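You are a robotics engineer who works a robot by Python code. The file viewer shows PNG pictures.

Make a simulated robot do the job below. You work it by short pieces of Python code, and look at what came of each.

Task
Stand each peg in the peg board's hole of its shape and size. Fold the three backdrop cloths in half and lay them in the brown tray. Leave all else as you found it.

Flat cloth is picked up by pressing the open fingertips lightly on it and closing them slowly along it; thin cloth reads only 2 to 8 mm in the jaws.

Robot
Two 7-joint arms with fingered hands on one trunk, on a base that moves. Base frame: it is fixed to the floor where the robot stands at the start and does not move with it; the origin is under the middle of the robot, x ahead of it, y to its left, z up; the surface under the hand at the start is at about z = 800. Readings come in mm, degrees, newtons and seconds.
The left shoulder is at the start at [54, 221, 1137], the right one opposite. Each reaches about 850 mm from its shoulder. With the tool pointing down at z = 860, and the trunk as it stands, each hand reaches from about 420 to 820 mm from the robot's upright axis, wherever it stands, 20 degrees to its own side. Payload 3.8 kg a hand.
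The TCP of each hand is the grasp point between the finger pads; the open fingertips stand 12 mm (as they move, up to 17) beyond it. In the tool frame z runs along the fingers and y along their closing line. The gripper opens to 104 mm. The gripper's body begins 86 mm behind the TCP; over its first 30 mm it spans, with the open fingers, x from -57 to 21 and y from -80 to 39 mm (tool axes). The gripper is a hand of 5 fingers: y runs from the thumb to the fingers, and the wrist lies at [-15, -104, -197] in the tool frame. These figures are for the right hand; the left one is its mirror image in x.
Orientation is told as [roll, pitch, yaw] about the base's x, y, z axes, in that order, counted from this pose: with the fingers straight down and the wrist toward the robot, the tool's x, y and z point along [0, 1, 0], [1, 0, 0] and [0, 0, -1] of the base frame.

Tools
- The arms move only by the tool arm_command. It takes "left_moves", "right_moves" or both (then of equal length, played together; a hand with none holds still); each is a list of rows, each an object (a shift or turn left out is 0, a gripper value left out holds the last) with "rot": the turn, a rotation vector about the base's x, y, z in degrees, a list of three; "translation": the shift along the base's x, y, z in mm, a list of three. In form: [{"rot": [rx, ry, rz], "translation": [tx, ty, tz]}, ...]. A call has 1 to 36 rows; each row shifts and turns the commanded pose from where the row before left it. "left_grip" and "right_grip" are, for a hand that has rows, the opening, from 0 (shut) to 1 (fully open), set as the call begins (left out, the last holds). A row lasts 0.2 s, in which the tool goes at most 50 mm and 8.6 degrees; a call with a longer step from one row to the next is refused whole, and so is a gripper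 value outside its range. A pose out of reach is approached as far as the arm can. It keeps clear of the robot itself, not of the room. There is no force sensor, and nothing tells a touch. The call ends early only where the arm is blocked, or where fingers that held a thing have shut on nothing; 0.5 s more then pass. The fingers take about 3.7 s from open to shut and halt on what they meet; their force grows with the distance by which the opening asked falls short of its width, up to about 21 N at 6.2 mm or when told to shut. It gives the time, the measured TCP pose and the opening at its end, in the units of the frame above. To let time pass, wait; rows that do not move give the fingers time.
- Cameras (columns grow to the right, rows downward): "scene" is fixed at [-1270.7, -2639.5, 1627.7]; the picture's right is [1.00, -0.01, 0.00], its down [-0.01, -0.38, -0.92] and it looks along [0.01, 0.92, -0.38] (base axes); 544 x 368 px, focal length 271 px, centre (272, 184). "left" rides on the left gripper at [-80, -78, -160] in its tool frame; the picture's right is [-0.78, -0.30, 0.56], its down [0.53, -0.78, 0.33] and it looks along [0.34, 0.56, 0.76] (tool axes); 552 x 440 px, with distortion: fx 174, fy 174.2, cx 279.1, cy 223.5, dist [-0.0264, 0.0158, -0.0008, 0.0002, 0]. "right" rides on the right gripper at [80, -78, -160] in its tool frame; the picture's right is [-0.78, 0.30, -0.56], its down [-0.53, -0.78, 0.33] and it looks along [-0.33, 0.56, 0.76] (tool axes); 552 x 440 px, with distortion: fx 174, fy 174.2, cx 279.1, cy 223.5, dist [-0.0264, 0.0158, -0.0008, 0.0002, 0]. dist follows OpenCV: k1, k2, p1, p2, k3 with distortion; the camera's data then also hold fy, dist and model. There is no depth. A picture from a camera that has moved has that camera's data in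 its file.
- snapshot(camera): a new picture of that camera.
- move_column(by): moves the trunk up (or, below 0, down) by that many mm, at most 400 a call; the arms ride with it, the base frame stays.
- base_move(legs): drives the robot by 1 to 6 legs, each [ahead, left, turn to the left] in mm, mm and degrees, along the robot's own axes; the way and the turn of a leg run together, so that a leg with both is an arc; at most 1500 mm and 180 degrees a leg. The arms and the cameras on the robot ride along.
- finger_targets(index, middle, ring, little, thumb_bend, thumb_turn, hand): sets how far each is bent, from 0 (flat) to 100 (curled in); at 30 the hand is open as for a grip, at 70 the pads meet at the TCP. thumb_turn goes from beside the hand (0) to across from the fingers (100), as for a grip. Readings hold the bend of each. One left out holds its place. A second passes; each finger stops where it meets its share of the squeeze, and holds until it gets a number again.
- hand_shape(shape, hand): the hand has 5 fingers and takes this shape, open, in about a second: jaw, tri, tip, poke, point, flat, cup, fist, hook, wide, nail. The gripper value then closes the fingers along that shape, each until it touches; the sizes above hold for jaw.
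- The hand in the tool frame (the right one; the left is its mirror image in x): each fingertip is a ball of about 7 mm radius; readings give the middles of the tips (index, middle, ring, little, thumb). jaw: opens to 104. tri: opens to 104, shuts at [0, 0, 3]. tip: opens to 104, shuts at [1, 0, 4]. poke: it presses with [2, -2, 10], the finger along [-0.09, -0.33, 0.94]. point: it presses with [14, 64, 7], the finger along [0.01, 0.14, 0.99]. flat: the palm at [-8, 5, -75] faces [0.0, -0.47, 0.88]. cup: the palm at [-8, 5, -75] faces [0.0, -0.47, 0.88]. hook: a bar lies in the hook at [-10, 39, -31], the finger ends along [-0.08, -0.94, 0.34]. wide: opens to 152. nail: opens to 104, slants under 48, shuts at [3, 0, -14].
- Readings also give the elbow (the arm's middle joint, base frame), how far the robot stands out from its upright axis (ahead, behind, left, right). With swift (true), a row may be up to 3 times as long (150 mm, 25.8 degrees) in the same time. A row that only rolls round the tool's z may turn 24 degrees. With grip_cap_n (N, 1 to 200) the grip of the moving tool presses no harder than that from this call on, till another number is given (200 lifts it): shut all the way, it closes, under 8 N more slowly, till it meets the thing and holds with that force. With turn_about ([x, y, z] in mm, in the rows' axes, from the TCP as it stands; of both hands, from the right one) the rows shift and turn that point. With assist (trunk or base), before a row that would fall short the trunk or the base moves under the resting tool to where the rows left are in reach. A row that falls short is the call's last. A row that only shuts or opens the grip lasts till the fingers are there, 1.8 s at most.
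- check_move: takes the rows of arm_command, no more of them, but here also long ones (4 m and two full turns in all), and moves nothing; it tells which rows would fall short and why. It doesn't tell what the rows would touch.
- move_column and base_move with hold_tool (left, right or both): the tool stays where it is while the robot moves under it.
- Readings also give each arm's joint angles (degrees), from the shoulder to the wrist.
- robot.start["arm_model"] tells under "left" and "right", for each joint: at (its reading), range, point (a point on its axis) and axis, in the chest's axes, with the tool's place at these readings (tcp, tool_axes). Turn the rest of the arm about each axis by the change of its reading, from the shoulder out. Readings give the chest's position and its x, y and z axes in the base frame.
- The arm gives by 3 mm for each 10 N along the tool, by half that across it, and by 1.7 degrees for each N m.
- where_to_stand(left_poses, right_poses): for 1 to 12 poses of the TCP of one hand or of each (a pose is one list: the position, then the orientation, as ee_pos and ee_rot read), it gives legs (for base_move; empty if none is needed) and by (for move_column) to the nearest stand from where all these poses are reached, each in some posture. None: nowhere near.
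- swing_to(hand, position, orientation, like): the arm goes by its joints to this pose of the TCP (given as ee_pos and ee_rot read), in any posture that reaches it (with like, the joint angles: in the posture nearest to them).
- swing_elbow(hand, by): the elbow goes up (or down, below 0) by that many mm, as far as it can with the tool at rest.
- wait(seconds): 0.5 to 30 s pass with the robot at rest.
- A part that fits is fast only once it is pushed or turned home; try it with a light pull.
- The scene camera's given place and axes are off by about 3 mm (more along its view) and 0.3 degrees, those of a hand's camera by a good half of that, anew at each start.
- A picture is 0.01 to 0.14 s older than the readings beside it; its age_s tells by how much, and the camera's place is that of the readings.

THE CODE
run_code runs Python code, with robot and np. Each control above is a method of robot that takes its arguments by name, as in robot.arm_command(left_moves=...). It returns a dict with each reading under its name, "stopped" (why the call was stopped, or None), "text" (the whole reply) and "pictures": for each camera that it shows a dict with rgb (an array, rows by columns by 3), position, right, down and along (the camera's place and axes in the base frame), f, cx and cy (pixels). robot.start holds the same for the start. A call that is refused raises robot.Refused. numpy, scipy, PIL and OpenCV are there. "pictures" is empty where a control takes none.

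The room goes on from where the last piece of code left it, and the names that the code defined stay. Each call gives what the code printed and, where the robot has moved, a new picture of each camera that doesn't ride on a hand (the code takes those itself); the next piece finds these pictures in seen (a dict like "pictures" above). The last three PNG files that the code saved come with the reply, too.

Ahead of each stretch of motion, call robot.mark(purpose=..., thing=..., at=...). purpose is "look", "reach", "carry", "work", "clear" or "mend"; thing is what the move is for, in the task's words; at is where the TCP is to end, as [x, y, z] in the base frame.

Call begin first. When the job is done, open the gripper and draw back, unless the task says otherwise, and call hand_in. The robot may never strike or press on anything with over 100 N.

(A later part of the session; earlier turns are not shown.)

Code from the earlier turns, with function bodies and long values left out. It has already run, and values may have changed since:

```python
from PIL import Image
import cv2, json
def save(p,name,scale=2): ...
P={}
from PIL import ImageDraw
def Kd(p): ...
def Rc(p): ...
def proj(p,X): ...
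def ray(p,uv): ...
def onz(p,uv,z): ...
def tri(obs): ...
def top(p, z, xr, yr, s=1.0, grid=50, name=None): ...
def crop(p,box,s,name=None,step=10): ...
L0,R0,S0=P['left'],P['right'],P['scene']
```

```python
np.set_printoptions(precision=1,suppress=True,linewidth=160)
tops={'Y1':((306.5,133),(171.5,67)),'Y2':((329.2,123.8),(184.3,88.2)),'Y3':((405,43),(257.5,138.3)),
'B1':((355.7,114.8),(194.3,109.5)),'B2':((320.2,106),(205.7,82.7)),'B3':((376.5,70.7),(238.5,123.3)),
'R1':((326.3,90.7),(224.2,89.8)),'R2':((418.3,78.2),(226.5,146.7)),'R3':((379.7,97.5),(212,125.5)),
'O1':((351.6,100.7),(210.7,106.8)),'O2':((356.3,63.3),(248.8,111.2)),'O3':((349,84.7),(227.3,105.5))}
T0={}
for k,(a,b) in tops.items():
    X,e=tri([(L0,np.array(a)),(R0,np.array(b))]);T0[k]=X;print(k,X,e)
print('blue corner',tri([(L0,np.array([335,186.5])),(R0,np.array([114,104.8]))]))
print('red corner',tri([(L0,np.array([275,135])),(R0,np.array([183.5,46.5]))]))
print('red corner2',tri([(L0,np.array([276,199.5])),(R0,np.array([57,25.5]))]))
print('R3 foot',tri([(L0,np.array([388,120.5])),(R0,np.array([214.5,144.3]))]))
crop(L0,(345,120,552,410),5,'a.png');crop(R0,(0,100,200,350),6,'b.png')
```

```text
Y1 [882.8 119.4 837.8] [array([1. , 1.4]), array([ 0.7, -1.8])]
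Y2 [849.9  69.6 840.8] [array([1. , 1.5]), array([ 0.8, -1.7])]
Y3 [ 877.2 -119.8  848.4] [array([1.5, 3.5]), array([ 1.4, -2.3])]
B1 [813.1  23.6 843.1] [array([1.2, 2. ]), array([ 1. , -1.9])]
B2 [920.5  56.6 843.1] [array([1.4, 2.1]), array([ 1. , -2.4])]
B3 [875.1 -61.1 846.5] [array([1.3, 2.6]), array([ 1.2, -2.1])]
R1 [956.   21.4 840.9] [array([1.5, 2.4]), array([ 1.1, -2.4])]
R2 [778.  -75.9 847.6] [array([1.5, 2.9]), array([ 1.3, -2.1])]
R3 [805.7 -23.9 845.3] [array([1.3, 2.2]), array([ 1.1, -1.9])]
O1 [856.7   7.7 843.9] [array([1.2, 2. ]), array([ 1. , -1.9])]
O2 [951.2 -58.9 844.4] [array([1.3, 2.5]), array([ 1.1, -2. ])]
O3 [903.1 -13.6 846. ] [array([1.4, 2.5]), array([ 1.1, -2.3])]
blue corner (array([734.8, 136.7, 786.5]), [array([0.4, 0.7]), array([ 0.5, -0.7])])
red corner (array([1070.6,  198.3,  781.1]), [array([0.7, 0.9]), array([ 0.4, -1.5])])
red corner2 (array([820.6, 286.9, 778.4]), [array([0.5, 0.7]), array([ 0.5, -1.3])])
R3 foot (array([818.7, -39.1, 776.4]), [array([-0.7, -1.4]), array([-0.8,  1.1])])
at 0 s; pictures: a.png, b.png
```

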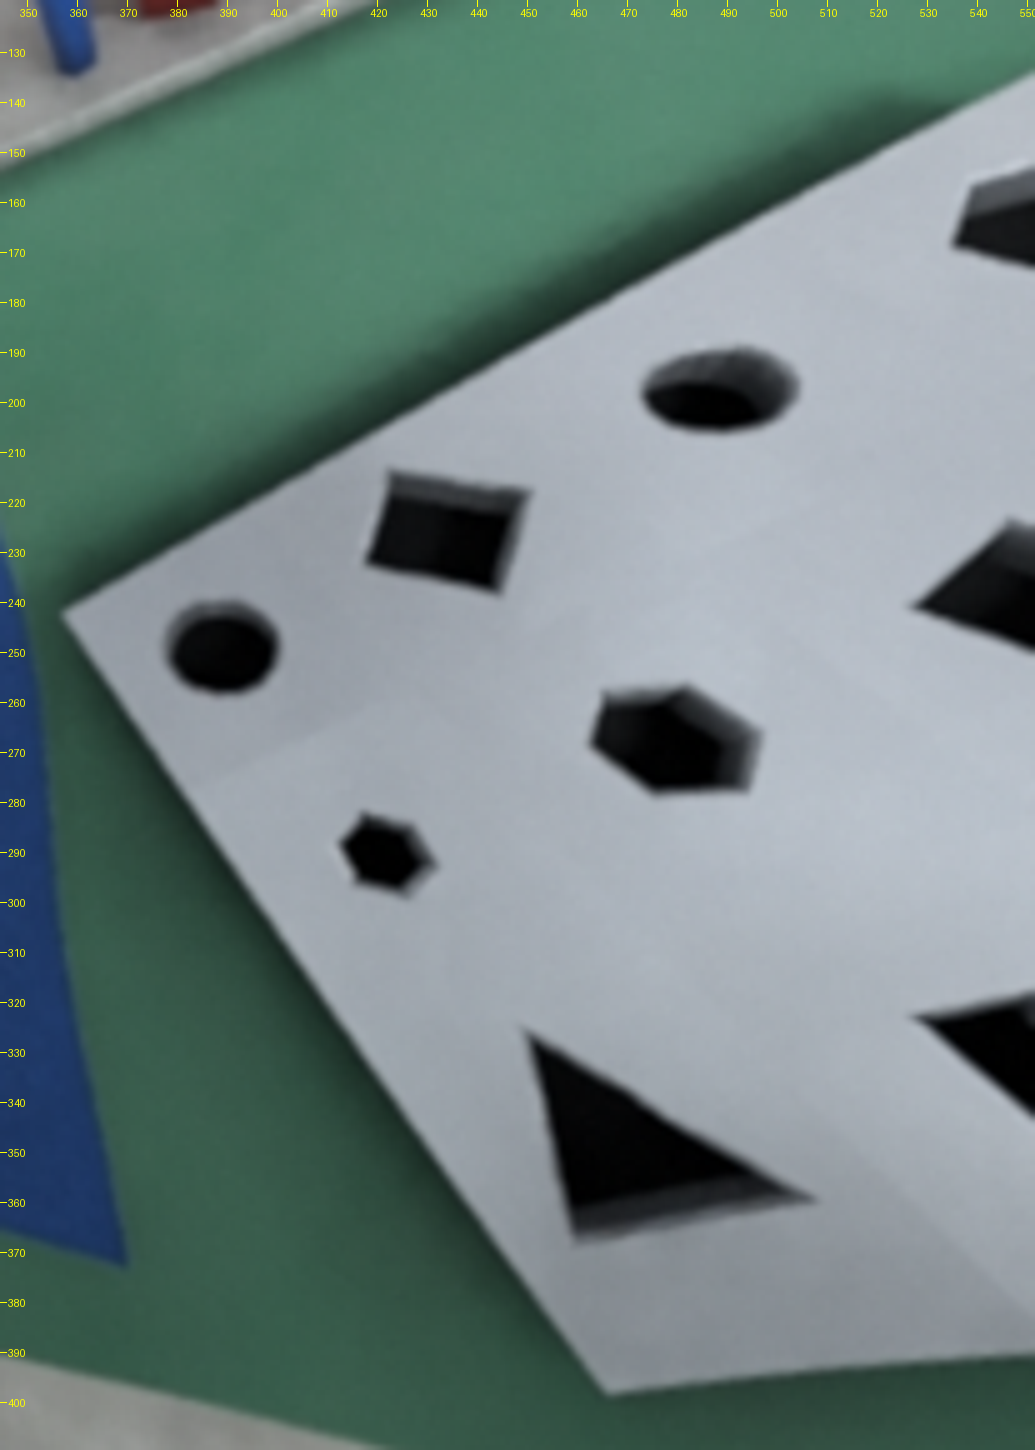

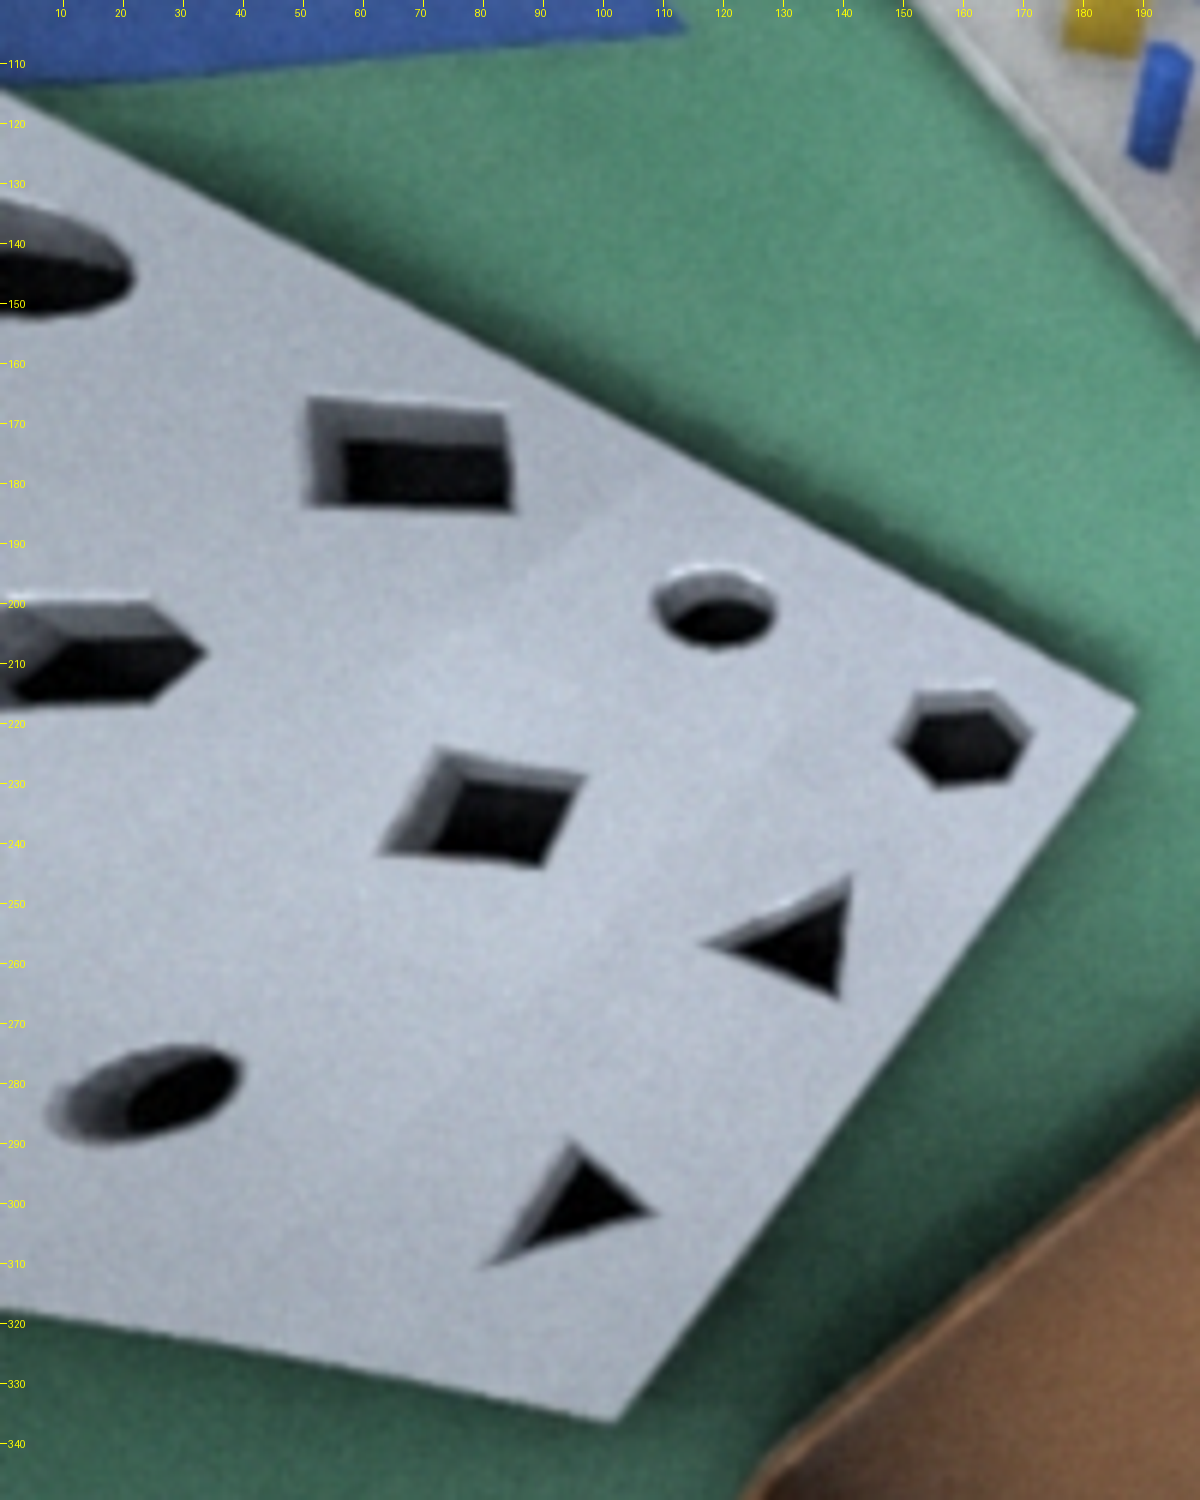

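```python
crop(S0,(340,80,460,250),8,'a.png')
from scipy.spatial.transform import Rotation as Ro
B0=np.array([[0,1,0],[1,0,0],[0,0,-1.]]).T
def R_of(rpy): return Ro.from_euler('xyz',rpy,degrees=True).as_matrix()@B0
def rpy_of(R): return Ro.from_matrix(R@B0.T).as_euler('xyz',degrees=True)
for h in ['left','right']:
  for pos in [(956,21,835),(951,-59,835),(880,119,835),(800,-20,835)]:
    for rot in [(0,0,0),(0,-20,0)]:
        r=robot.where_to_stand(**{h+'_poses':[list(pos)+list(rot)]})
        print(h,pos,rot,r['text'])
```

```text
left (956, 21, 835) (0, 0, 0) legs: [[150.0, -75.0, 0.0], [0.0, 0.0, -30.0]]
by: -100.0
left (956, 21, 835) (0, -20, 0) legs: [[150.0, -75.0, 0.0], [0.0, 0.0, -15.0]]
by: -100.0
left (951, -59, 835) (0, 0, 0) legs: [[150.0, -75.0, 0.0], [0.0, 0.0, -30.0]]
by: -100.0
left (951, -59, 835) (0, -20, 0) legs: [[150.0, 0.0, 0.0], [0.0, 0.0, -30.0]]
by: -100.0
left (880, 119, 835) (0, 0, 0) legs: [[225.0, 75.0, 0.0]]
by: -100.0
left (880, 119, 835) (0, -20, 0) legs: [[150.0, 0.0, 0.0]]
by: -100.0
left (800, -20, 835) (0, 0, 0) legs: [[150.0, -75.0, 0.0]]
by: -100.0
left (800, -20, 835) (0, -20, 0) legs: [[75.0, -75.0, 0.0]]
by: -100.0
right (956, 21, 835) (0, 0, 0) legs: [[225.0, 300.0, 0.0], [0.0, 0.0, 15.0]]
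by: -100.0
right (956, 21, 835) (0, -20, 0) legs: [[225.0, 75.0, 0.0]]
by: -100.0
right (951, -59, 835) (0, 0, 0) legs: [[150.0, 75.0, 0.0], [0.0, 0.0, 30.0]]
by: -100.0
right (951, -59, 835) (0, -20, 0) legs: [[225.0, 75.0, 0.0]]
by: -100.0
right (880, 119, 835) (0, 0, 0) legs: [[225.0, 150.0, 0.0]]
by: -100.0
right (880, 119, 835) (0, -20, 0) legs: [[225.0, 75.0, 0.0]]
by: -100.0
right (800, -20, 835) (0, 0, 0) legs: [[150.0, 0.0, 0.0]]
by: -100.0
right (800, -20, 835) (0, -20, 0) legs: [[75.0, 75.0, 0.0]]
by: -100.0
at 0 s; pictures: scene, a.png
```

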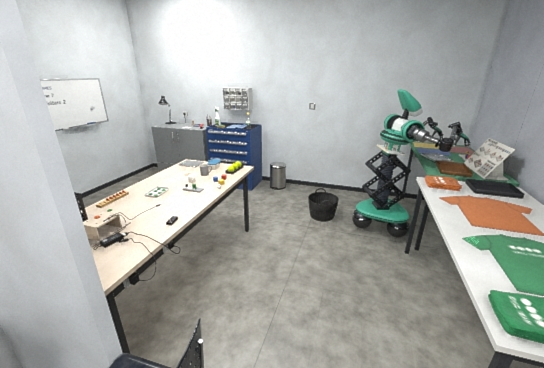

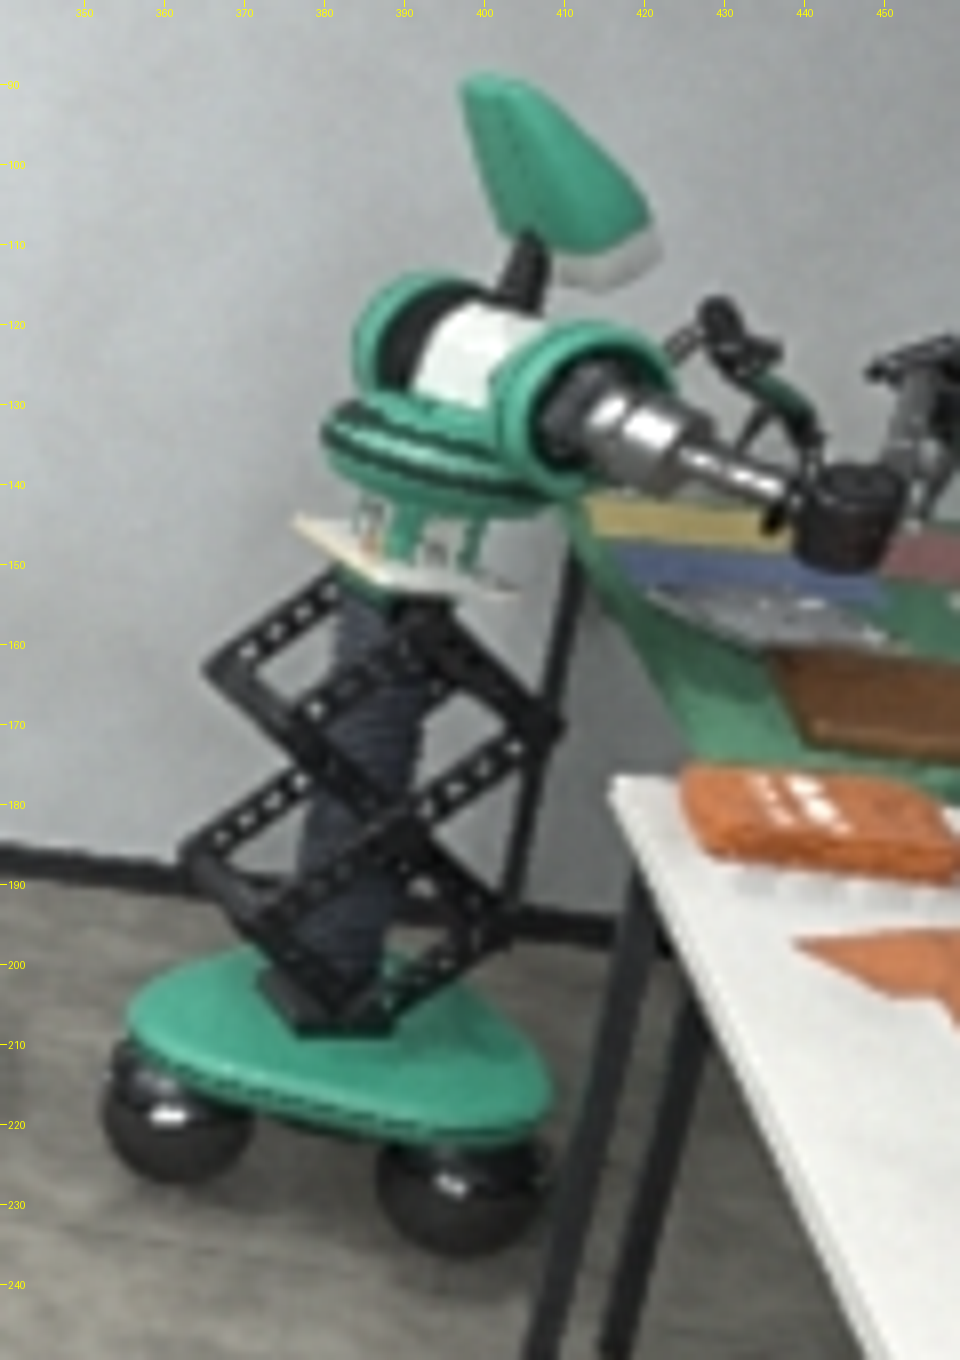

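```python
ST=robot.start
def cur(h,r=None):
    r=r or ST
    return np.array(r[h+'_ee_pos'],float),R_of(r[h+'_ee_rot'])
def row(p0,R0_,p1,R1_):
    return {'translation':[float(v) for v in np.array(p1)-p0],'rot':[float(v) for v in Ro.from_matrix(R1_@R0_.T).as_rotvec(degrees=True)]}
for h,y in [('left',221),('right',-221)]:
  p0,Ra=cur(h)
  for x in [760,800,840,880,920]:
    r=robot.check_move(**{h+'_moves':[row(p0,Ra,(x,y,835),R_of((0,0,0)))]})
    print(h,x,r['text'])
for z in [0,200,500,725,800,890,1000,1137]:
    print(z,proj(S0,[[0,0,z],[150,-100,z],[200,-100,z],[-200,-100,z]]).ravel())
```

```text
left 760 every row is in reach
left fingertips at the last pose, as now bent (base frame): [[818.0, 215.0, 832.0], [819.0, 232.0, 831.0], [820.0, 249.0, 835.0], [817.0, 264.0, 854.0], [701.0, 221.0, 833.0]]
left 800 left hand would fall short: row 1 (row 1: the arm is stretched; short by 29.0 mm and 0.0 degrees; the last pose is in reach with the trunk moved by -50.0 mm; with assist the robot looks for a place from which the rows are in reach)
left fingertips at the last pose, as now bent (base frame): [[858.0, 215.0, 832.0], [859.0, 232.0, 831.0], [860.0, 249.0, 835.0], [857.0, 264.0, 854.0], [741.0, 221.0, 833.0]]
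left 840 left hand would fall short: row 1 (row 1: the arm is stretched; short by 70.0 mm and 0.0 degrees; the last pose is in reach with the trunk moved by -150.0 mm; with assist the robot looks for a place from which the rows are in reach)
left fingertips at the last pose, as now bent (base frame): [[898.0, 215.0, 832.0], [899.0, 232.0, 831.0], [900.0, 249.0, 835.0], [897.0, 264.0, 854.0], [781.0, 221.0, 833.0]]
left 880 left hand would fall short: row 1 (row 1: the arm is stretched; short by 111.0 mm and 0.0 degrees; no clear posture reaches the last pose from here; it does with the base 100.0 mm ahead and 0.0 to the left and the trunk moved by -150.0; with assist the robot looks for a place from which the rows are in reach)
left fingertips at the last pose, as now bent (base frame): [[938.0, 215.0, 832.0], [939.0, 232.0, 831.0], [940.0, 249.0, 835.0], [937.0, 264.0, 854.0], [821.0, 221.0, 833.0]]
left 920 left hand would fall short: row 1 (row 1: the arm is stretched; short by 150.0 mm and 0.0 degrees; no clear posture reaches the last pose from here; it does with the base 200.0 mm ahead and 0.0 to the left; with assist the robot looks for a place from which the rows are in reach)
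left fingertips at the last pose, as now bent (base frame): [[978.0, 215.0, 832.0], [979.0, 232.0, 831.0], [980.0, 249.0, 835.0], [977.0, 264.0, 854.0], [861.0, 221.0, 833.0]]
right 760 every row is in reach
right fingertips at the last pose, as now bent (base frame): [[818.0, -215.0, 832.0], [819.0, -232.0, 831.0], [819.0, -249.0, 835.0], [817.0, -264.0, 854.0], [701.0, -221.0, 833.0]]
right 800 right hand would fall short: row 1 (row 1: joint 7 at its end (1 is at the shoulder); short by 30.0 mm and 0.0 degrees; the last pose is in reach with the trunk moved by -50.0 mm; with assist the robot looks for a place from which the rows are in reach)
right fingertips at the last pose, as now bent (base frame): [[858.0, -215.0, 832.0], [859.0, -232.0, 831.0], [859.0, -249.0, 835.0], [857.0, -264.0, 854.0], [741.0, -221.0, 833.0]]
right 840 right hand would fall short: row 1 (row 1: joint 7 at its end (1 is at the shoulder); short by 71.0 mm and 0.0 degrees; the last pose is in reach with the trunk moved by -150.0 mm; with assist the robot looks for a place from which the rows are in reach)
right fingertips at the last pose, as now bent (base frame): [[898.0, -215.0, 832.0], [899.0, -232.0, 831.0], [899.0, -249.0, 835.0], [897.0, -264.0, 854.0], [781.0, -221.0, 833.0]]
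right 880 right hand would fall short: row 1 (row 1: joint 7 at its end (1 is at the shoulder); short by 112.0 mm and 0.0 degrees; no clear posture reaches the last pose from here; it does with the base 100.0 mm ahead and 0.0 to the left and the trunk moved by -150.0; with assist the robot looks for a place from which the rows are in reach)
right fingertips at the last pose, as now bent (base frame): [[938.0, -215.0, 832.0], [939.0, -232.0, 831.0], [939.0, -249.0, 835.0], [937.0, -264.0, 854.0], [821.0, -221.0, 833.0]]
right 920 right hand would fall short: row 1 (row 1: joint 7 at its end (1 is at the shoulder); short by 153.0 mm and 0.0 degrees; no clear posture reaches the last pose from here; it does with the base 200.0 mm ahead and 0.0 to the left; with assist the robot looks for a place from which the rows are in reach)
right fingertips at the last pose, as now bent (base frame): [[978.0, -215.0, 832.0], [979.0, -232.0, 831.0], [979.0, -249.0, 835.0], [977.0, -264.0, 854.0], [861.0, -221.0, 833.0]]
0 [380.7 227.6 397.7 232.3 402.2 232.2 366.1 232.5]
200 [383.4 212.  401.  216.3 405.6 216.3 368.6 216.5]
500 [387.8 187.  406.3 190.7 411.1 190.7 372.5 190.9]
725 [391.4 167.  410.5 170.1 415.5 170.1 375.7 170.3]
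800 [392.6 160.  412.  163.  417.  162.9 376.8 163.1]
890 [394.1 151.5 413.8 154.2 418.9 154.2 378.1 154.3]
1000 [396.  140.7 416.1 143.1 421.2 143.1 379.8 143.2]
1137 [398.5 126.9 419.  128.8 424.3 128.8 382.1 128.9]
at 0 s; pictures: scene
```

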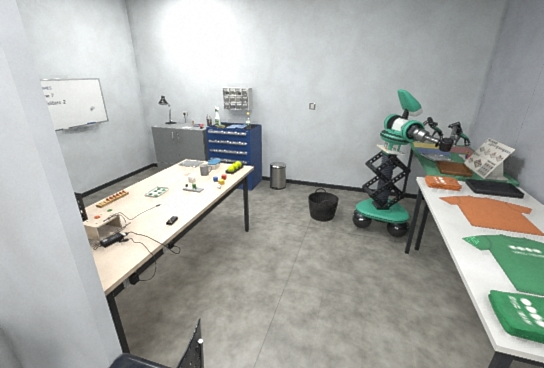

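```python
print('legs',onz(S0,np.array([[417.3,249.5],[407.3,253],[403,194.5]]),0))
print('left leg foot from L0',onz(L0,np.array([[292,380],[294,438]]),0))
print('sheet TL',tri([(R0,np.array([332.8,88.5])),(S0,np.array([488.5,137.5]))]))
print('sheet BL',tri([(R0,np.array([222.5,203.5])),(L0,np.array([520,95.5]))]))
print('sheet BR',onz(R0,np.array([337,316]),790), 'stand rear',onz(L0,np.array([446,42]),790))
print('hole round mid',tri([(L0,np.array([488.3,197.5])),(R0,np.array([118.5,200.7]))]))
print('hole sq big',tri([(L0,np.array([433.5,225.5])),(R0,np.array([67.5,175.5]))]))
print('table front edge',onz(L0,np.array([[185,355],[290,379],[440,415],[550,438]]),790))
print('wall edge',onz(L0,np.array([[200,176],[300,110],[460,2]]),790),onz(R0,np.array([[160,2],[210,70],[273,147]]),790))
print('wheels',onz(S0,np.array([[362,227],[397,236]]),0))
AM=robot.start['arm_model']
def fk(h,q,chain=False):
    m=AM[h];T=np.eye(4);pts=[];axs=[]
    for i in range(7):
        a=np.array(m['axis'][i]);a/=np.linalg.norm(a);p=np.array(m['point'][i])
        pts.append(T[:3,:3]@p+T[:3,3]);axs.append(T[:3,:3]@a)
        Rr=Ro.from_rotvec(a*np.radians(q[i]-m['at'][i])).as_matrix()
        M=np.eye(4);M[:3,:3]=Rr;M[:3,3]=p-Rr@p;T=T@M
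    p=T[:3,:3]@np.array(m['tcp'])+T[:3,3];R=T[:3,:3]@np.array(m['tool_axes']).T
    if chain:return p,R,np.array(pts),np.array(axs)
    return p,R
def chest(r): return np.array(r['chest position'],float),np.array(r['chest axes'],float).T
c,Cx=chest(ST)
for h in ['left','right']:
    p,R=fk(h,ST[h+'_joint angles']);print(c+Cx@p,rpy_of(Cx@R))
```

```text
legs [[ 205.5 -415.3    0. ]
 [  79.2 -470.     0. ]
 [ 669.1  892.5    0. ]]
left leg foot from L0 [[ 314.6  925.5    0. ]
 [  92.9 1004.     0. ]]
sheet TL (array([ 777.7, -172.3, 1069. ]), [array([-0.1,  0.1]), array([ 0., -0.])])
sheet BL (array([ 671.3, -138.1,  798.8]), [array([ 0.7, -1. ]), array([1.2, 1.6])])
sheet BR [ 564.4 -555.4  790. ] stand rear [ 880.4 -198.8  790. ]
hole round mid (array([556.8,  -5.4, 821. ]), [array([0.4, 0.5]), array([ 0.4, -0.4])])
hole sq big (array([556. ,  59.7, 818.2]), [array([0.2, 0.3]), array([ 0.3, -0.2])])
table front edge [[544.  710.  790. ]
 [434.3 386.3 790. ]
 [369.3 190.3 790. ]
 [354.9 117.2 790. ]]
wall edge [[1244.8  606.4  790. ]
 [1073.5   86.8  790. ]
 [ 948.5 -268.8  790. ]] [[1130.7  302.8  790. ]
 [1052.6  106.7  790. ]
 [ 963.2 -173.6  790. ]]
wheels [[-208.1   15.1    0. ]
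 [ 109.7 -173.2    0. ]]
[561.3 228.5 972.1] [-0.1 -0.5  0.1]
[ 527.2 -208.7  993.6] [ 0.  -0.1 -0.5]
at 0 s; pictures: none, as the robot has not moved
```

```python
import time,re
def probe(h,pos,rpy,r=None):
    p0,Ra=cur(h,r)
    t=robot.check_move(**{h+'_moves':[row(p0,Ra,pos,R_of(rpy))]})['text'].split('\n')[0]
    if 'every row' in t:return 'ok',t
    m=re.search(r'in reach with the trunk moved by (-?\d+)',t)
    if m:return m.group(1),t
    if 'no clear posture' in t:return 'X',t
    return 'post',t
t0=time.time()
for yaw in [30,0,-30,-60,-90]:
    print('yaw',yaw)
    for y in [300,200,100,0,-100]:
        print('  y',y,[probe('left',(x,y,855),(0,0,yaw))[0] for x in [250,300,350,400,450,550]])
print(time.time()-t0)
print(probe('left',(300,100,855),(0,0,0))[1])
```

```text
yaw 30
  y 300 ['150', '100', '50', 'ok', 'ok', 'ok']
  y 200 ['150', '100', '50', 'ok', 'ok', 'ok']
  y 100 ['100', '50', 'ok', 'ok', 'ok', 'ok']
  y 0 ['50', 'ok', 'ok', 'ok', 'ok', 'ok']
  y -100 ['150', 'ok', 'ok', 'ok', 'ok', 'ok']
yaw 0
  y 300 ['150', '100', '50', 'ok', 'ok', 'ok']
  y 200 ['150', '100', '100', 'ok', 'ok', 'ok']
  y 100 ['150', '100', '50', 'ok', 'ok', 'ok']
  y 0 ['100', 'ok', 'ok', 'ok', 'ok', 'ok']
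  y -100 ['100', 'ok', 'ok', 'ok', 'ok', 'ok']
yaw -30
  y 300 ['100', '50', 'ok', 'ok', 'ok', 'ok']
  y 200 ['150', '100', '50', 'ok', 'ok', 'ok']
  y 100 ['150', '100', '50', 'ok', 'ok', 'ok']
  y 0 ['100', '50', 'ok', 'ok', 'ok', 'ok']
  y -100 ['50', 'ok', 'ok', 'ok', 'ok', 'ok']
yaw -60
  y 300 ['ok', 'ok', 'ok', 'ok', 'ok', 'ok']
  y 200 ['100', '50', 'ok', 'ok', 'ok', 'ok']
  y 100 ['100', '50', 'ok', 'ok', 'ok', 'ok']
  y 0 ['50', 'ok', 'ok', 'ok', 'ok', 'ok']
  y -100 ['ok', 'ok', 'ok', 'ok', 'ok', 'ok']
yaw -90
  y 300 ['ok', 'ok', 'ok', 'ok', 'ok', 'ok']
  y 200 ['50', 'ok', 'ok', 'ok', 'ok', 'ok']
  y 100 ['50', 'ok', 'ok', 'ok', 'ok', 'ok']
  y 0 ['ok', 'ok', 'ok', 'ok', 'ok', 'ok']
  y -100 ['ok', 'ok', 'ok', 'ok', 'ok', 'ok']
31.97430992126465
left hand would fall short: row 1 (row 1: joint 4 at its end (1 is at the shoulder); short by 119.0 mm and 0.0 degrees; the last pose is in reach with the trunk moved by 100.0 mm; with assist the robot looks for a place from which the rows are in reach)
at 0 s; pictures: scene
```

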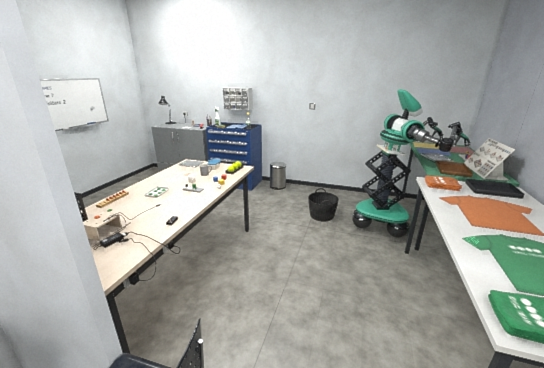

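```python
from scipy.optimize import least_squares
from scipy.ndimage import map_coordinates, gaussian_filter
NS={'Y':3,'R':4,'B':6,'O':36}
def poly(n,a,phi):
    # a: inradius; phi: direction of first face normal (deg)
    t=np.radians(phi)+(np.arange(n)-.5)*2*np.pi/n
    rr=a/np.cos(np.pi/n) if n<10 else a
    return np.stack([rr*np.cos(t),rr*np.sin(t)],-1)
def pert(p,d):
    # d: 3 shift (base), 3 rotvec deg (base) about camera centre
    q=dict(p);R=Ro.from_rotvec(np.radians(d[3:6])).as_matrix()
    q['position']=np.array(p['position'])+d[:3]
    for k in('right','down','along'):q[k]=R@np.array(p[k])
    return q
def ortho(p):
    q=dict(p);U,_,V=np.linalg.svd(Rc(p));R=U@V
    q['right'],q['down'],q['along']=R;q['position']=np.array(p['position'],float);return q
def samp(img,uv):
    sh=uv.shape[:-1]
    return np.stack([map_coordinates(img[...,c],[uv[...,1].ravel(),uv[...,0].ravel()],order=3,mode='nearest',prefilter=False).reshape(sh) for c in range(3)],-1)
from scipy.ndimage import spline_filter
def spl(p):
    if '_s' not in p:
        p['_s']=np.stack([spline_filter(p['rgb'][...,c].astype(float),3,mode='nearest') for c in range(3)],-1)
    return p['_s']
L0=ortho(L0);R0=ortho(R0)
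top(L0,818,(370,620),(-120,180),5,grid=20,name='a.png');top(R0,818,(370,620),(-120,180),5,grid=20,name='b.png')
a=top(L0,843,(740,1000),(-170,150),3,grid=20);b=top(R0,843,(740,1000),(-170,150),3,grid=20)
I=Image.new('RGB',(a.width*2,a.height));I.paste(a,(0,0));I.paste(b,(a.width,0));I.save('c.png')
# scissor knees
def f(v):
    x,z,w=v;return np.r_[proj(S0,[x,-w,z])-[370.5,195],proj(S0,[x,w,z])-[363,187]]
print(least_squares(f,[-200,450,80]).x)
for w in [60,90,120]:
  for uv in [(409.7,170),(403,196)]:
    v=ray(S0,np.array(uv));print(w,S0['position']+v*(-w-S0['position'][1])/v[1])
```

```text
[-221.1  456.8  111.2]
60 [163.9 -60.  712.2]
60 [149.2 -60.  421.5]
90 [147.2 -90.  722.9]
90 [132.7 -90.  435.5]
120 [ 130.5 -120.   733.5]
120 [ 116.2 -120.   449.6]
at 0 s; pictures: a.png, b.png, c.png
```

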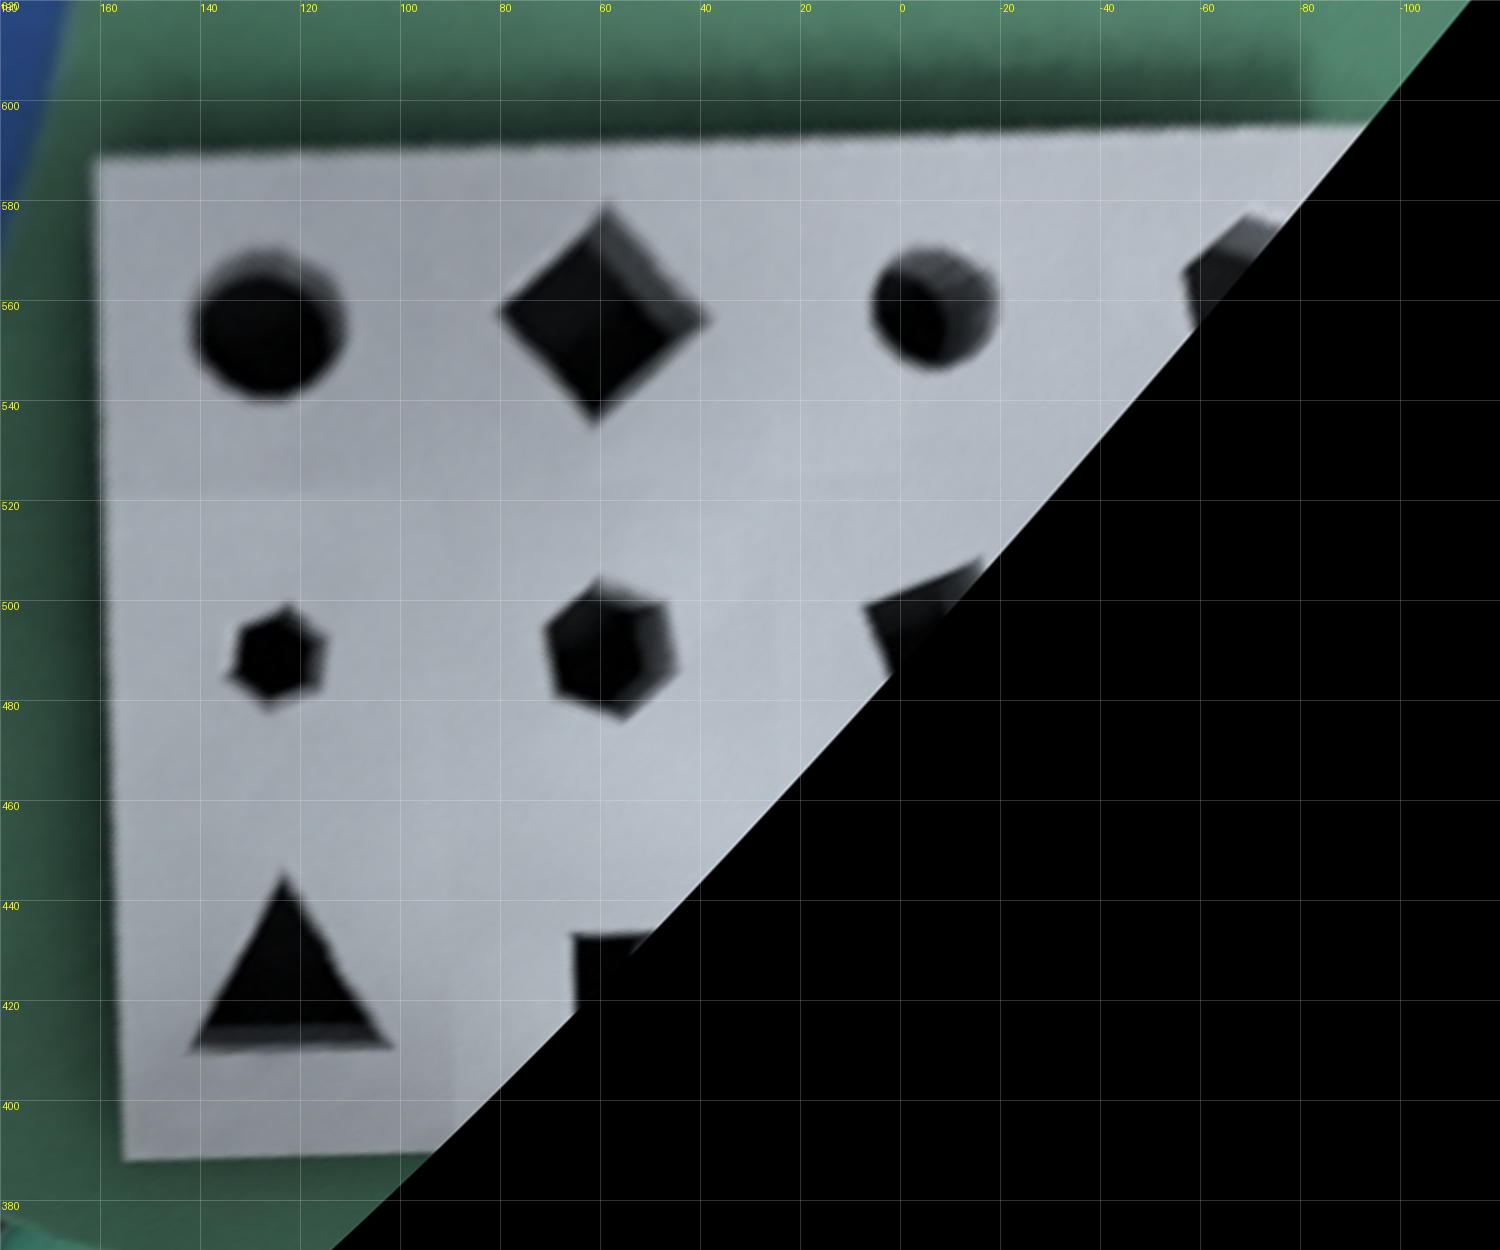

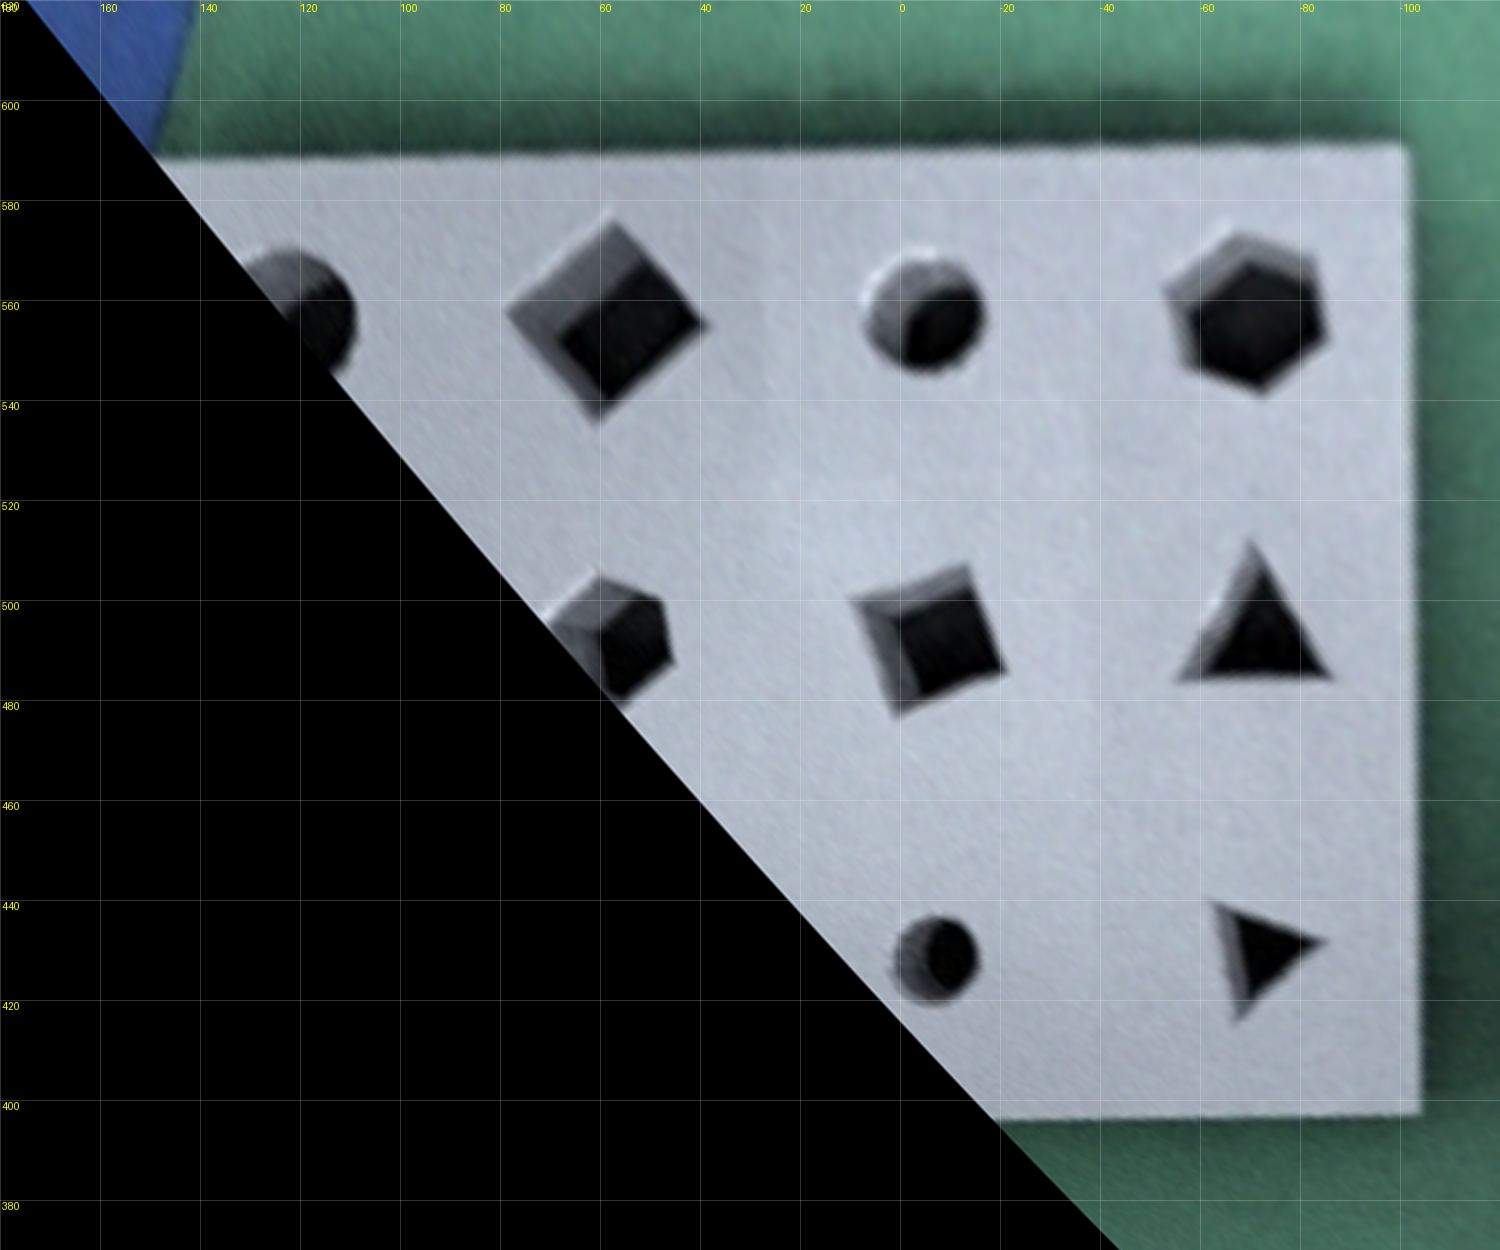

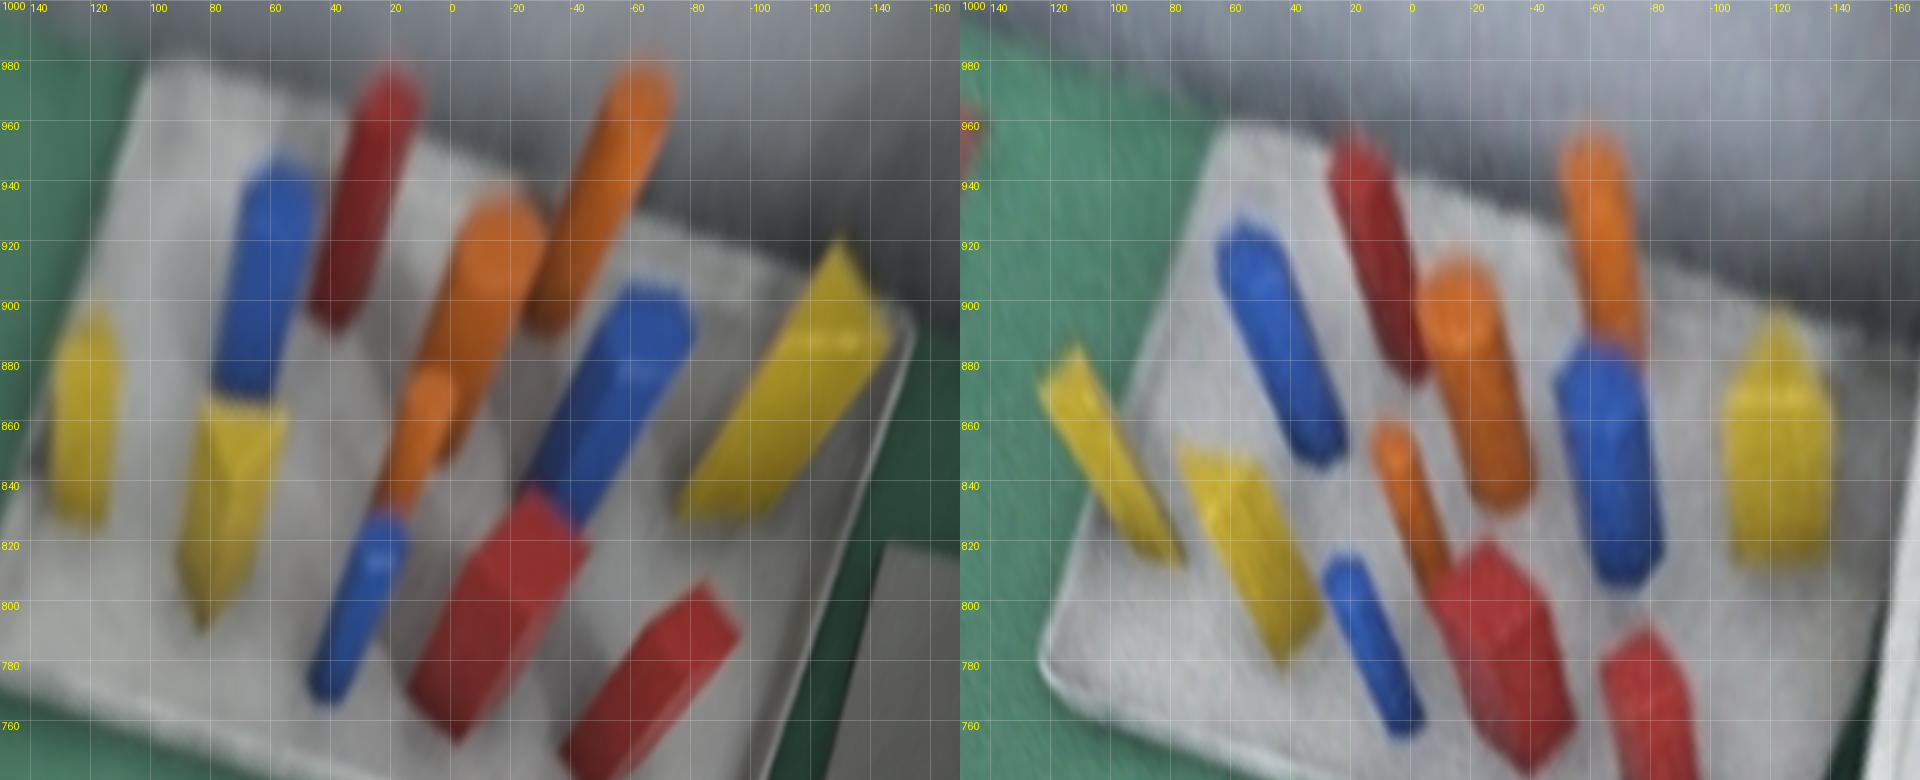

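```python
HOLE={'O3':[555,126,15.5,0],'R3':[557,59.5,15,42],'O2':[558,-6,12.3,0],'B3':[558,-70,15,-19],
'B1':[489,124,9,20],'B2':[490,58,12,-20],'R2':[492,-6,12,-18],'Y2':[493,-71,9.3,60],
'Y3':[421.5,122.5,11.8,61],'R1':[424,56,9,1],'O1':[428,-7,8.8,0],'Y1':[429,-72,7.2,100]}
HOLE={k:np.array(v,float) for k,v in HOLE.items()}
BOARD=np.array([492,27,1.2,98.5,131.,818]) # x,y,rot,hx,hy,z
PEG={'Y1':[880,119,6.3,-30],'Y2':[849,69,8.3,0],'Y3':[884,-124,10.7,60],'B1':[813,23,8,0],'B2':[921,55,11,10],'B3':[881,-64,14,0],
'R1':[953,19,8,-30],'R2':[785,-80,11,-40],'R3':[808,-26,14,-40],'O1':[858,7,8,0],'O2':[954,-62,11,0],'O3':[907,-16,14,0]}
PEG={k:np.array(v,float) for k,v in PEG.items()}
PZ=np.array([793.,50.])
def prism(k,g,z0,H):
    P2=poly(NS[k[0]],g[2],g[3])+g[:2];n=len(P2)
    return np.r_[np.c_[P2,np.full(n,z0)],np.c_[P2,np.full(n,z0+H)]]
def sil_edges(V,cam):
    n=len(V)//2;c=V.mean(0);ax=V[n:].mean(0)-V[:n].mean(0)
    fs=[]
    for i in range(n):
        j=(i+1)%n;nn=np.cross(V[j]-V[i],ax);fs.append(nn@(cam-V[i])>0)
    ft=ax@(cam-V[n])>0;fb=-ax@(cam-V[0])>0;E=[]
    for i in range(n):
        j=(i+1)%n
        if fs[i]!=ft:E.append((n+i,n+j))
        if fs[i]!=fb:E.append((i,j))
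        if fs[i]!=fs[i-1]:E.append((i,n+i))
    return E
def edge_samples(p,V,E,margin=1.5,step=1.3,smooth=False):
    uv=proj(p,V);cen=proj(p,V.mean(0));out=[]
    for i,j in E:
        Lp=np.linalg.norm(uv[j]-uv[i])
        if Lp>2000:continue
        if smooth and Lp<3:ts=np.array([.5])
        elif Lp<2*margin+.5:continue
        else:ts=np.linspace(margin/Lp,1-margin/Lp,max(1,min(60,int((Lp-2*margin)/step)+1))) if Lp>2*margin+step else np.array([.5])
        for t in ts:out.append((i,j,t))
    if not out:return None
    o=np.array(out);i=o[:,0].astype(int);j=o[:,1].astype(int);t=o[:,2]
    X=V[i]*(1-t[:,None])+V[j]*t[:,None];u=proj(p,X);d=proj(p,X+(V[j]-V[i])*1e-3)-u
    d/=np.linalg.norm(d,axis=1)[:,None]+1e-12;nr=np.c_[d[:,1],-d[:,0]]
    s=np.sign(((proj(p,X+(X-V.mean(0))*1e-3)-u)*nr).sum(1));nr*=s[:,None]
    return dict(i=i,j=j,t=t,X=X,u=u,n=nr)
def chroma(C,col):
    r,g,b=C[...,0],C[...,1],C[...,2]
    return {'R':r-(g+b)/2,'O':r-b,'Y':(r+g)/2-b,'B':b-(r+g)/2}[col]
def iscol(C,col):
    r,g,b=[np.maximum(C[...,i],1) for i in range(3)]
    if col=='R':return (r>1.5*g)&(g<1.35*b+4)
    if col=='O':return (r>1.35*g)&(g>1.35*b)
    if col=='Y':return (r<1.4*g)&(r>g)&(g>1.5*b)
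    if col=='B':return (b>1.4*r)&(b>1.25*g)
def measure(p,S,kind,rng=3.,half=2.0):
    img=spl(p);ds=np.arange(-rng-half-.5,rng+half+.51,.25)
    pts=S['u'][:,None,:]+S['n'][:,None,:]*ds[None,:,None]
    tn=np.c_[-S['n'][:,1],S['n'][:,0]][:,None,:]*.5
    C=(samp(img,pts)*2+samp(img,pts+tn)+samp(img,pts-tn))/4
    H,W=p['rgb'].shape[:2]
    ok=(pts[...,0].min(1)>1)&(pts[...,0].max(1)<W-2)&(pts[...,1].min(1)>1)&(pts[...,1].max(1)<H-2)
    off=np.zeros(len(ok));k=int(half/.25)
    if kind in 'ROYB':f=-chroma(C,kind)
    elif kind=='hole':f=C.mean(-1)
    else:f=-(C[...,0]+C[...,2])/2
    g=np.gradient(f,axis=1)*4
    for m in range(len(ok)):
        if not ok[m]:continue
        gg=g[m].copy();gg[np.abs(ds)>rng]=-1e9
        if kind=='hole':
            pk=[a for a in range(1,len(ds)-1) if gg[a]>=gg[a-1] and gg[a]>=gg[a+1] and gg[a]>max(10,.3*gg.max())]
            if not pk:ok[m]=False;continue
            a=pk[-1]
        else:a=int(np.argmax(gg-np.abs(ds)*.5))
        if gg[a]<6 or abs(ds[a])>=rng or a-k<0 or a+k>=len(ds):ok[m]=False;continue
        ci,co=C[m,a-k],C[m,a+k]
        if kind in 'ROYB':
            if not iscol(ci,kind) or chroma(co,kind)>.45*chroma(ci,kind):ok[m]=False;continue
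        elif kind=='hole':
            if np.ptp(co)>32 or np.ptp(ci)>28 or co.mean()<105:ok[m]=False;continue
        else:
            if np.ptp(ci)>32 or ci.mean()<105 or co[1]<co[0]+5 or co[1]<co[2]:ok[m]=False;continue
        w=5;lo,hi=max(a-w,0),min(a+w+1,len(ds));ww=np.maximum(g[m,lo:hi]-.4*g[m,a],0)
        off[m]=(ww*ds[lo:hi]).sum()/ww.sum()
    S=dict(S);S['m']=S['u']+S['n']*off[:,None];S['off']=off
    return {k:v[ok] for k,v in S.items()}
def holeV(k,g,z): P2=poly(NS[k[0]],g[2],g[3])+g[:2];return np.c_[P2,np.full(len(P2),z)]
def boardV(b):
    c,s=np.cos(np.radians(b[2])),np.sin(np.radians(b[2]));q=np.array([[1,1],[-1,1],[-1,-1],[1,-1]])*b[3:5]
    return np.c_[q@np.array([[c,s],[-s,c]])+b[:2],np.full(4,b[5])]
def loop(n):return [(i,(i+1)%n) for i in range(n)]
def sel(S,m):return {k:v[m] for k,v in S.items()}
def occl(p,S,Vs,pad=2.):
    ok=np.ones(len(S['u']),bool);dS=np.linalg.norm(S['X']-p['position'],axis=1)
    for V in Vs:
        uv=proj(p,V)
        if uv.min()<-5000:continue
        hull=cv2.convexHull(uv.astype(np.float32))
        d=np.array([cv2.pointPolygonTest(hull,(float(a),float(b)),True) for a,b in S['u']])
        ok&=~(d>-pad)
    return sel(S,ok)
def resid(p,V,S):
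    X=V[S['i']]*(1-S['t'][:,None])+V[S['j']]*S['t'][:,None]
    return ((proj(p,X)-S['m'])*S['n']).sum(1)
def overlay(p,items,box=None,s=6,name=None,pts=()):
    if box is None:
        U=np.concatenate([proj(p,V) for V,E in items]);U=U[U.min(1)>-5000]
        box=(max(0,int(U[:,0].min())-8),max(0,int(U[:,1].min())-8),min(552,int(U[:,0].max())+9),min(440,int(U[:,1].max())+9))
        s=max(2,min(12,int(1000/max(box[2]-box[0],box[3]-box[1]))))
    I=crop(p,box,s);d=ImageDraw.Draw(I)
    for V,E in items:
        for i,j in E:
            u=(proj(p,np.linspace(V[i],V[j],8))-box[:2]+.5)*s;d.line([tuple(a) for a in u],fill=(0,255,255))
    for S in pts:
        for a in (S['m']-box[:2]+.5)*s:d.ellipse([a[0]-1,a[1]-1,a[0]+1,a[1]+1],fill=(255,0,255))
    if name:I.save(name)
    return I
def hcat(Is,name):
    I=Image.new('RGB',(sum(a.width for a in Is),max(a.height for a in Is)));x=0
    for a in Is:I.paste(a,(x,0));x+=a.width
    I.save(name)
# coarse camera fix from hand-picked points
names=list(tops)
ob=[(np.array(tops[k][0]),np.array(tops[k][1])) for k in names]+[(np.array([488.3,197.5]),np.array([118.5,200.7])),(np.array([433.5,225.5]),np.array([67.5,175.5])),(np.array([335,186.5]),np.array([114,104.8]))]
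X0=np.array([tri([(L0,a),(R0,b)])[0] for a,b in ob])
def f(v):
    a,b=pert(L0,v[:6]),pert(R0,v[6:12]);X=v[15:].reshape(-1,3)
    r=[(proj(a,X)-np.array([o[0] for o in ob])).ravel()/.4,(proj(b,X)-np.array([o[1] for o in ob])).ravel()/.4,v[:12]/np.tile([3,3,3,.6,.6,.6],2),(X[:12,2]-v[12])/.2,(X[12:14,2]-v[13])/.2]
    A=onz(a,np.array([[357,242],[466,398.5]]),v[13]);Bq=onz(b,np.array([[189.5,217.5],[102,336.5]]),v[13])
    r.append([(np.linalg.norm(A[0]-A[1])-np.linalg.norm(Bq[0]-Bq[1]))/.5]);r.append([v[14]])
    return np.concatenate(r)
s=least_squares(f,np.r_[np.zeros(12),843,818,0,X0.ravel()]);print(s.cost);np.set_printoptions(precision=2);print(s.x[:15]);print(s.x[15:].reshape(-1,3))
D0=[s.x[:6],s.x[6:12]];XX=s.x[15:].reshape(-1,3);zt,zb=s.x[12:14]
```

```text
11.647556064095276
[  1.65  -0.8   -5.     0.89   0.22  -0.21  -1.65   0.8    5.     0.2   -0.12   0.54 845.9  818.81  -0.  ]
[[ 870.54  121.97  845.87]
 [ 841.66   74.12  845.89]
 [ 876.68 -114.6   845.92]
 [ 807.8    29.    845.89]
 [ 913.56   61.43  845.94]
 [ 872.33  -55.32  845.92]
 [ 945.43   26.63  845.87]
 [ 777.18  -70.31  845.9 ]
 [ 802.5   -18.05  845.9 ]
 [ 851.44   13.26  845.91]
 [ 944.8   -52.48  845.89]
 [ 899.9    -8.25  845.95]
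 [ 556.38    0.61  818.79]
 [ 554.65   65.55  818.83]
 [ 728.61  140.5   793.14]]
at 0 s; pictures: none, as the robot has not moved
```

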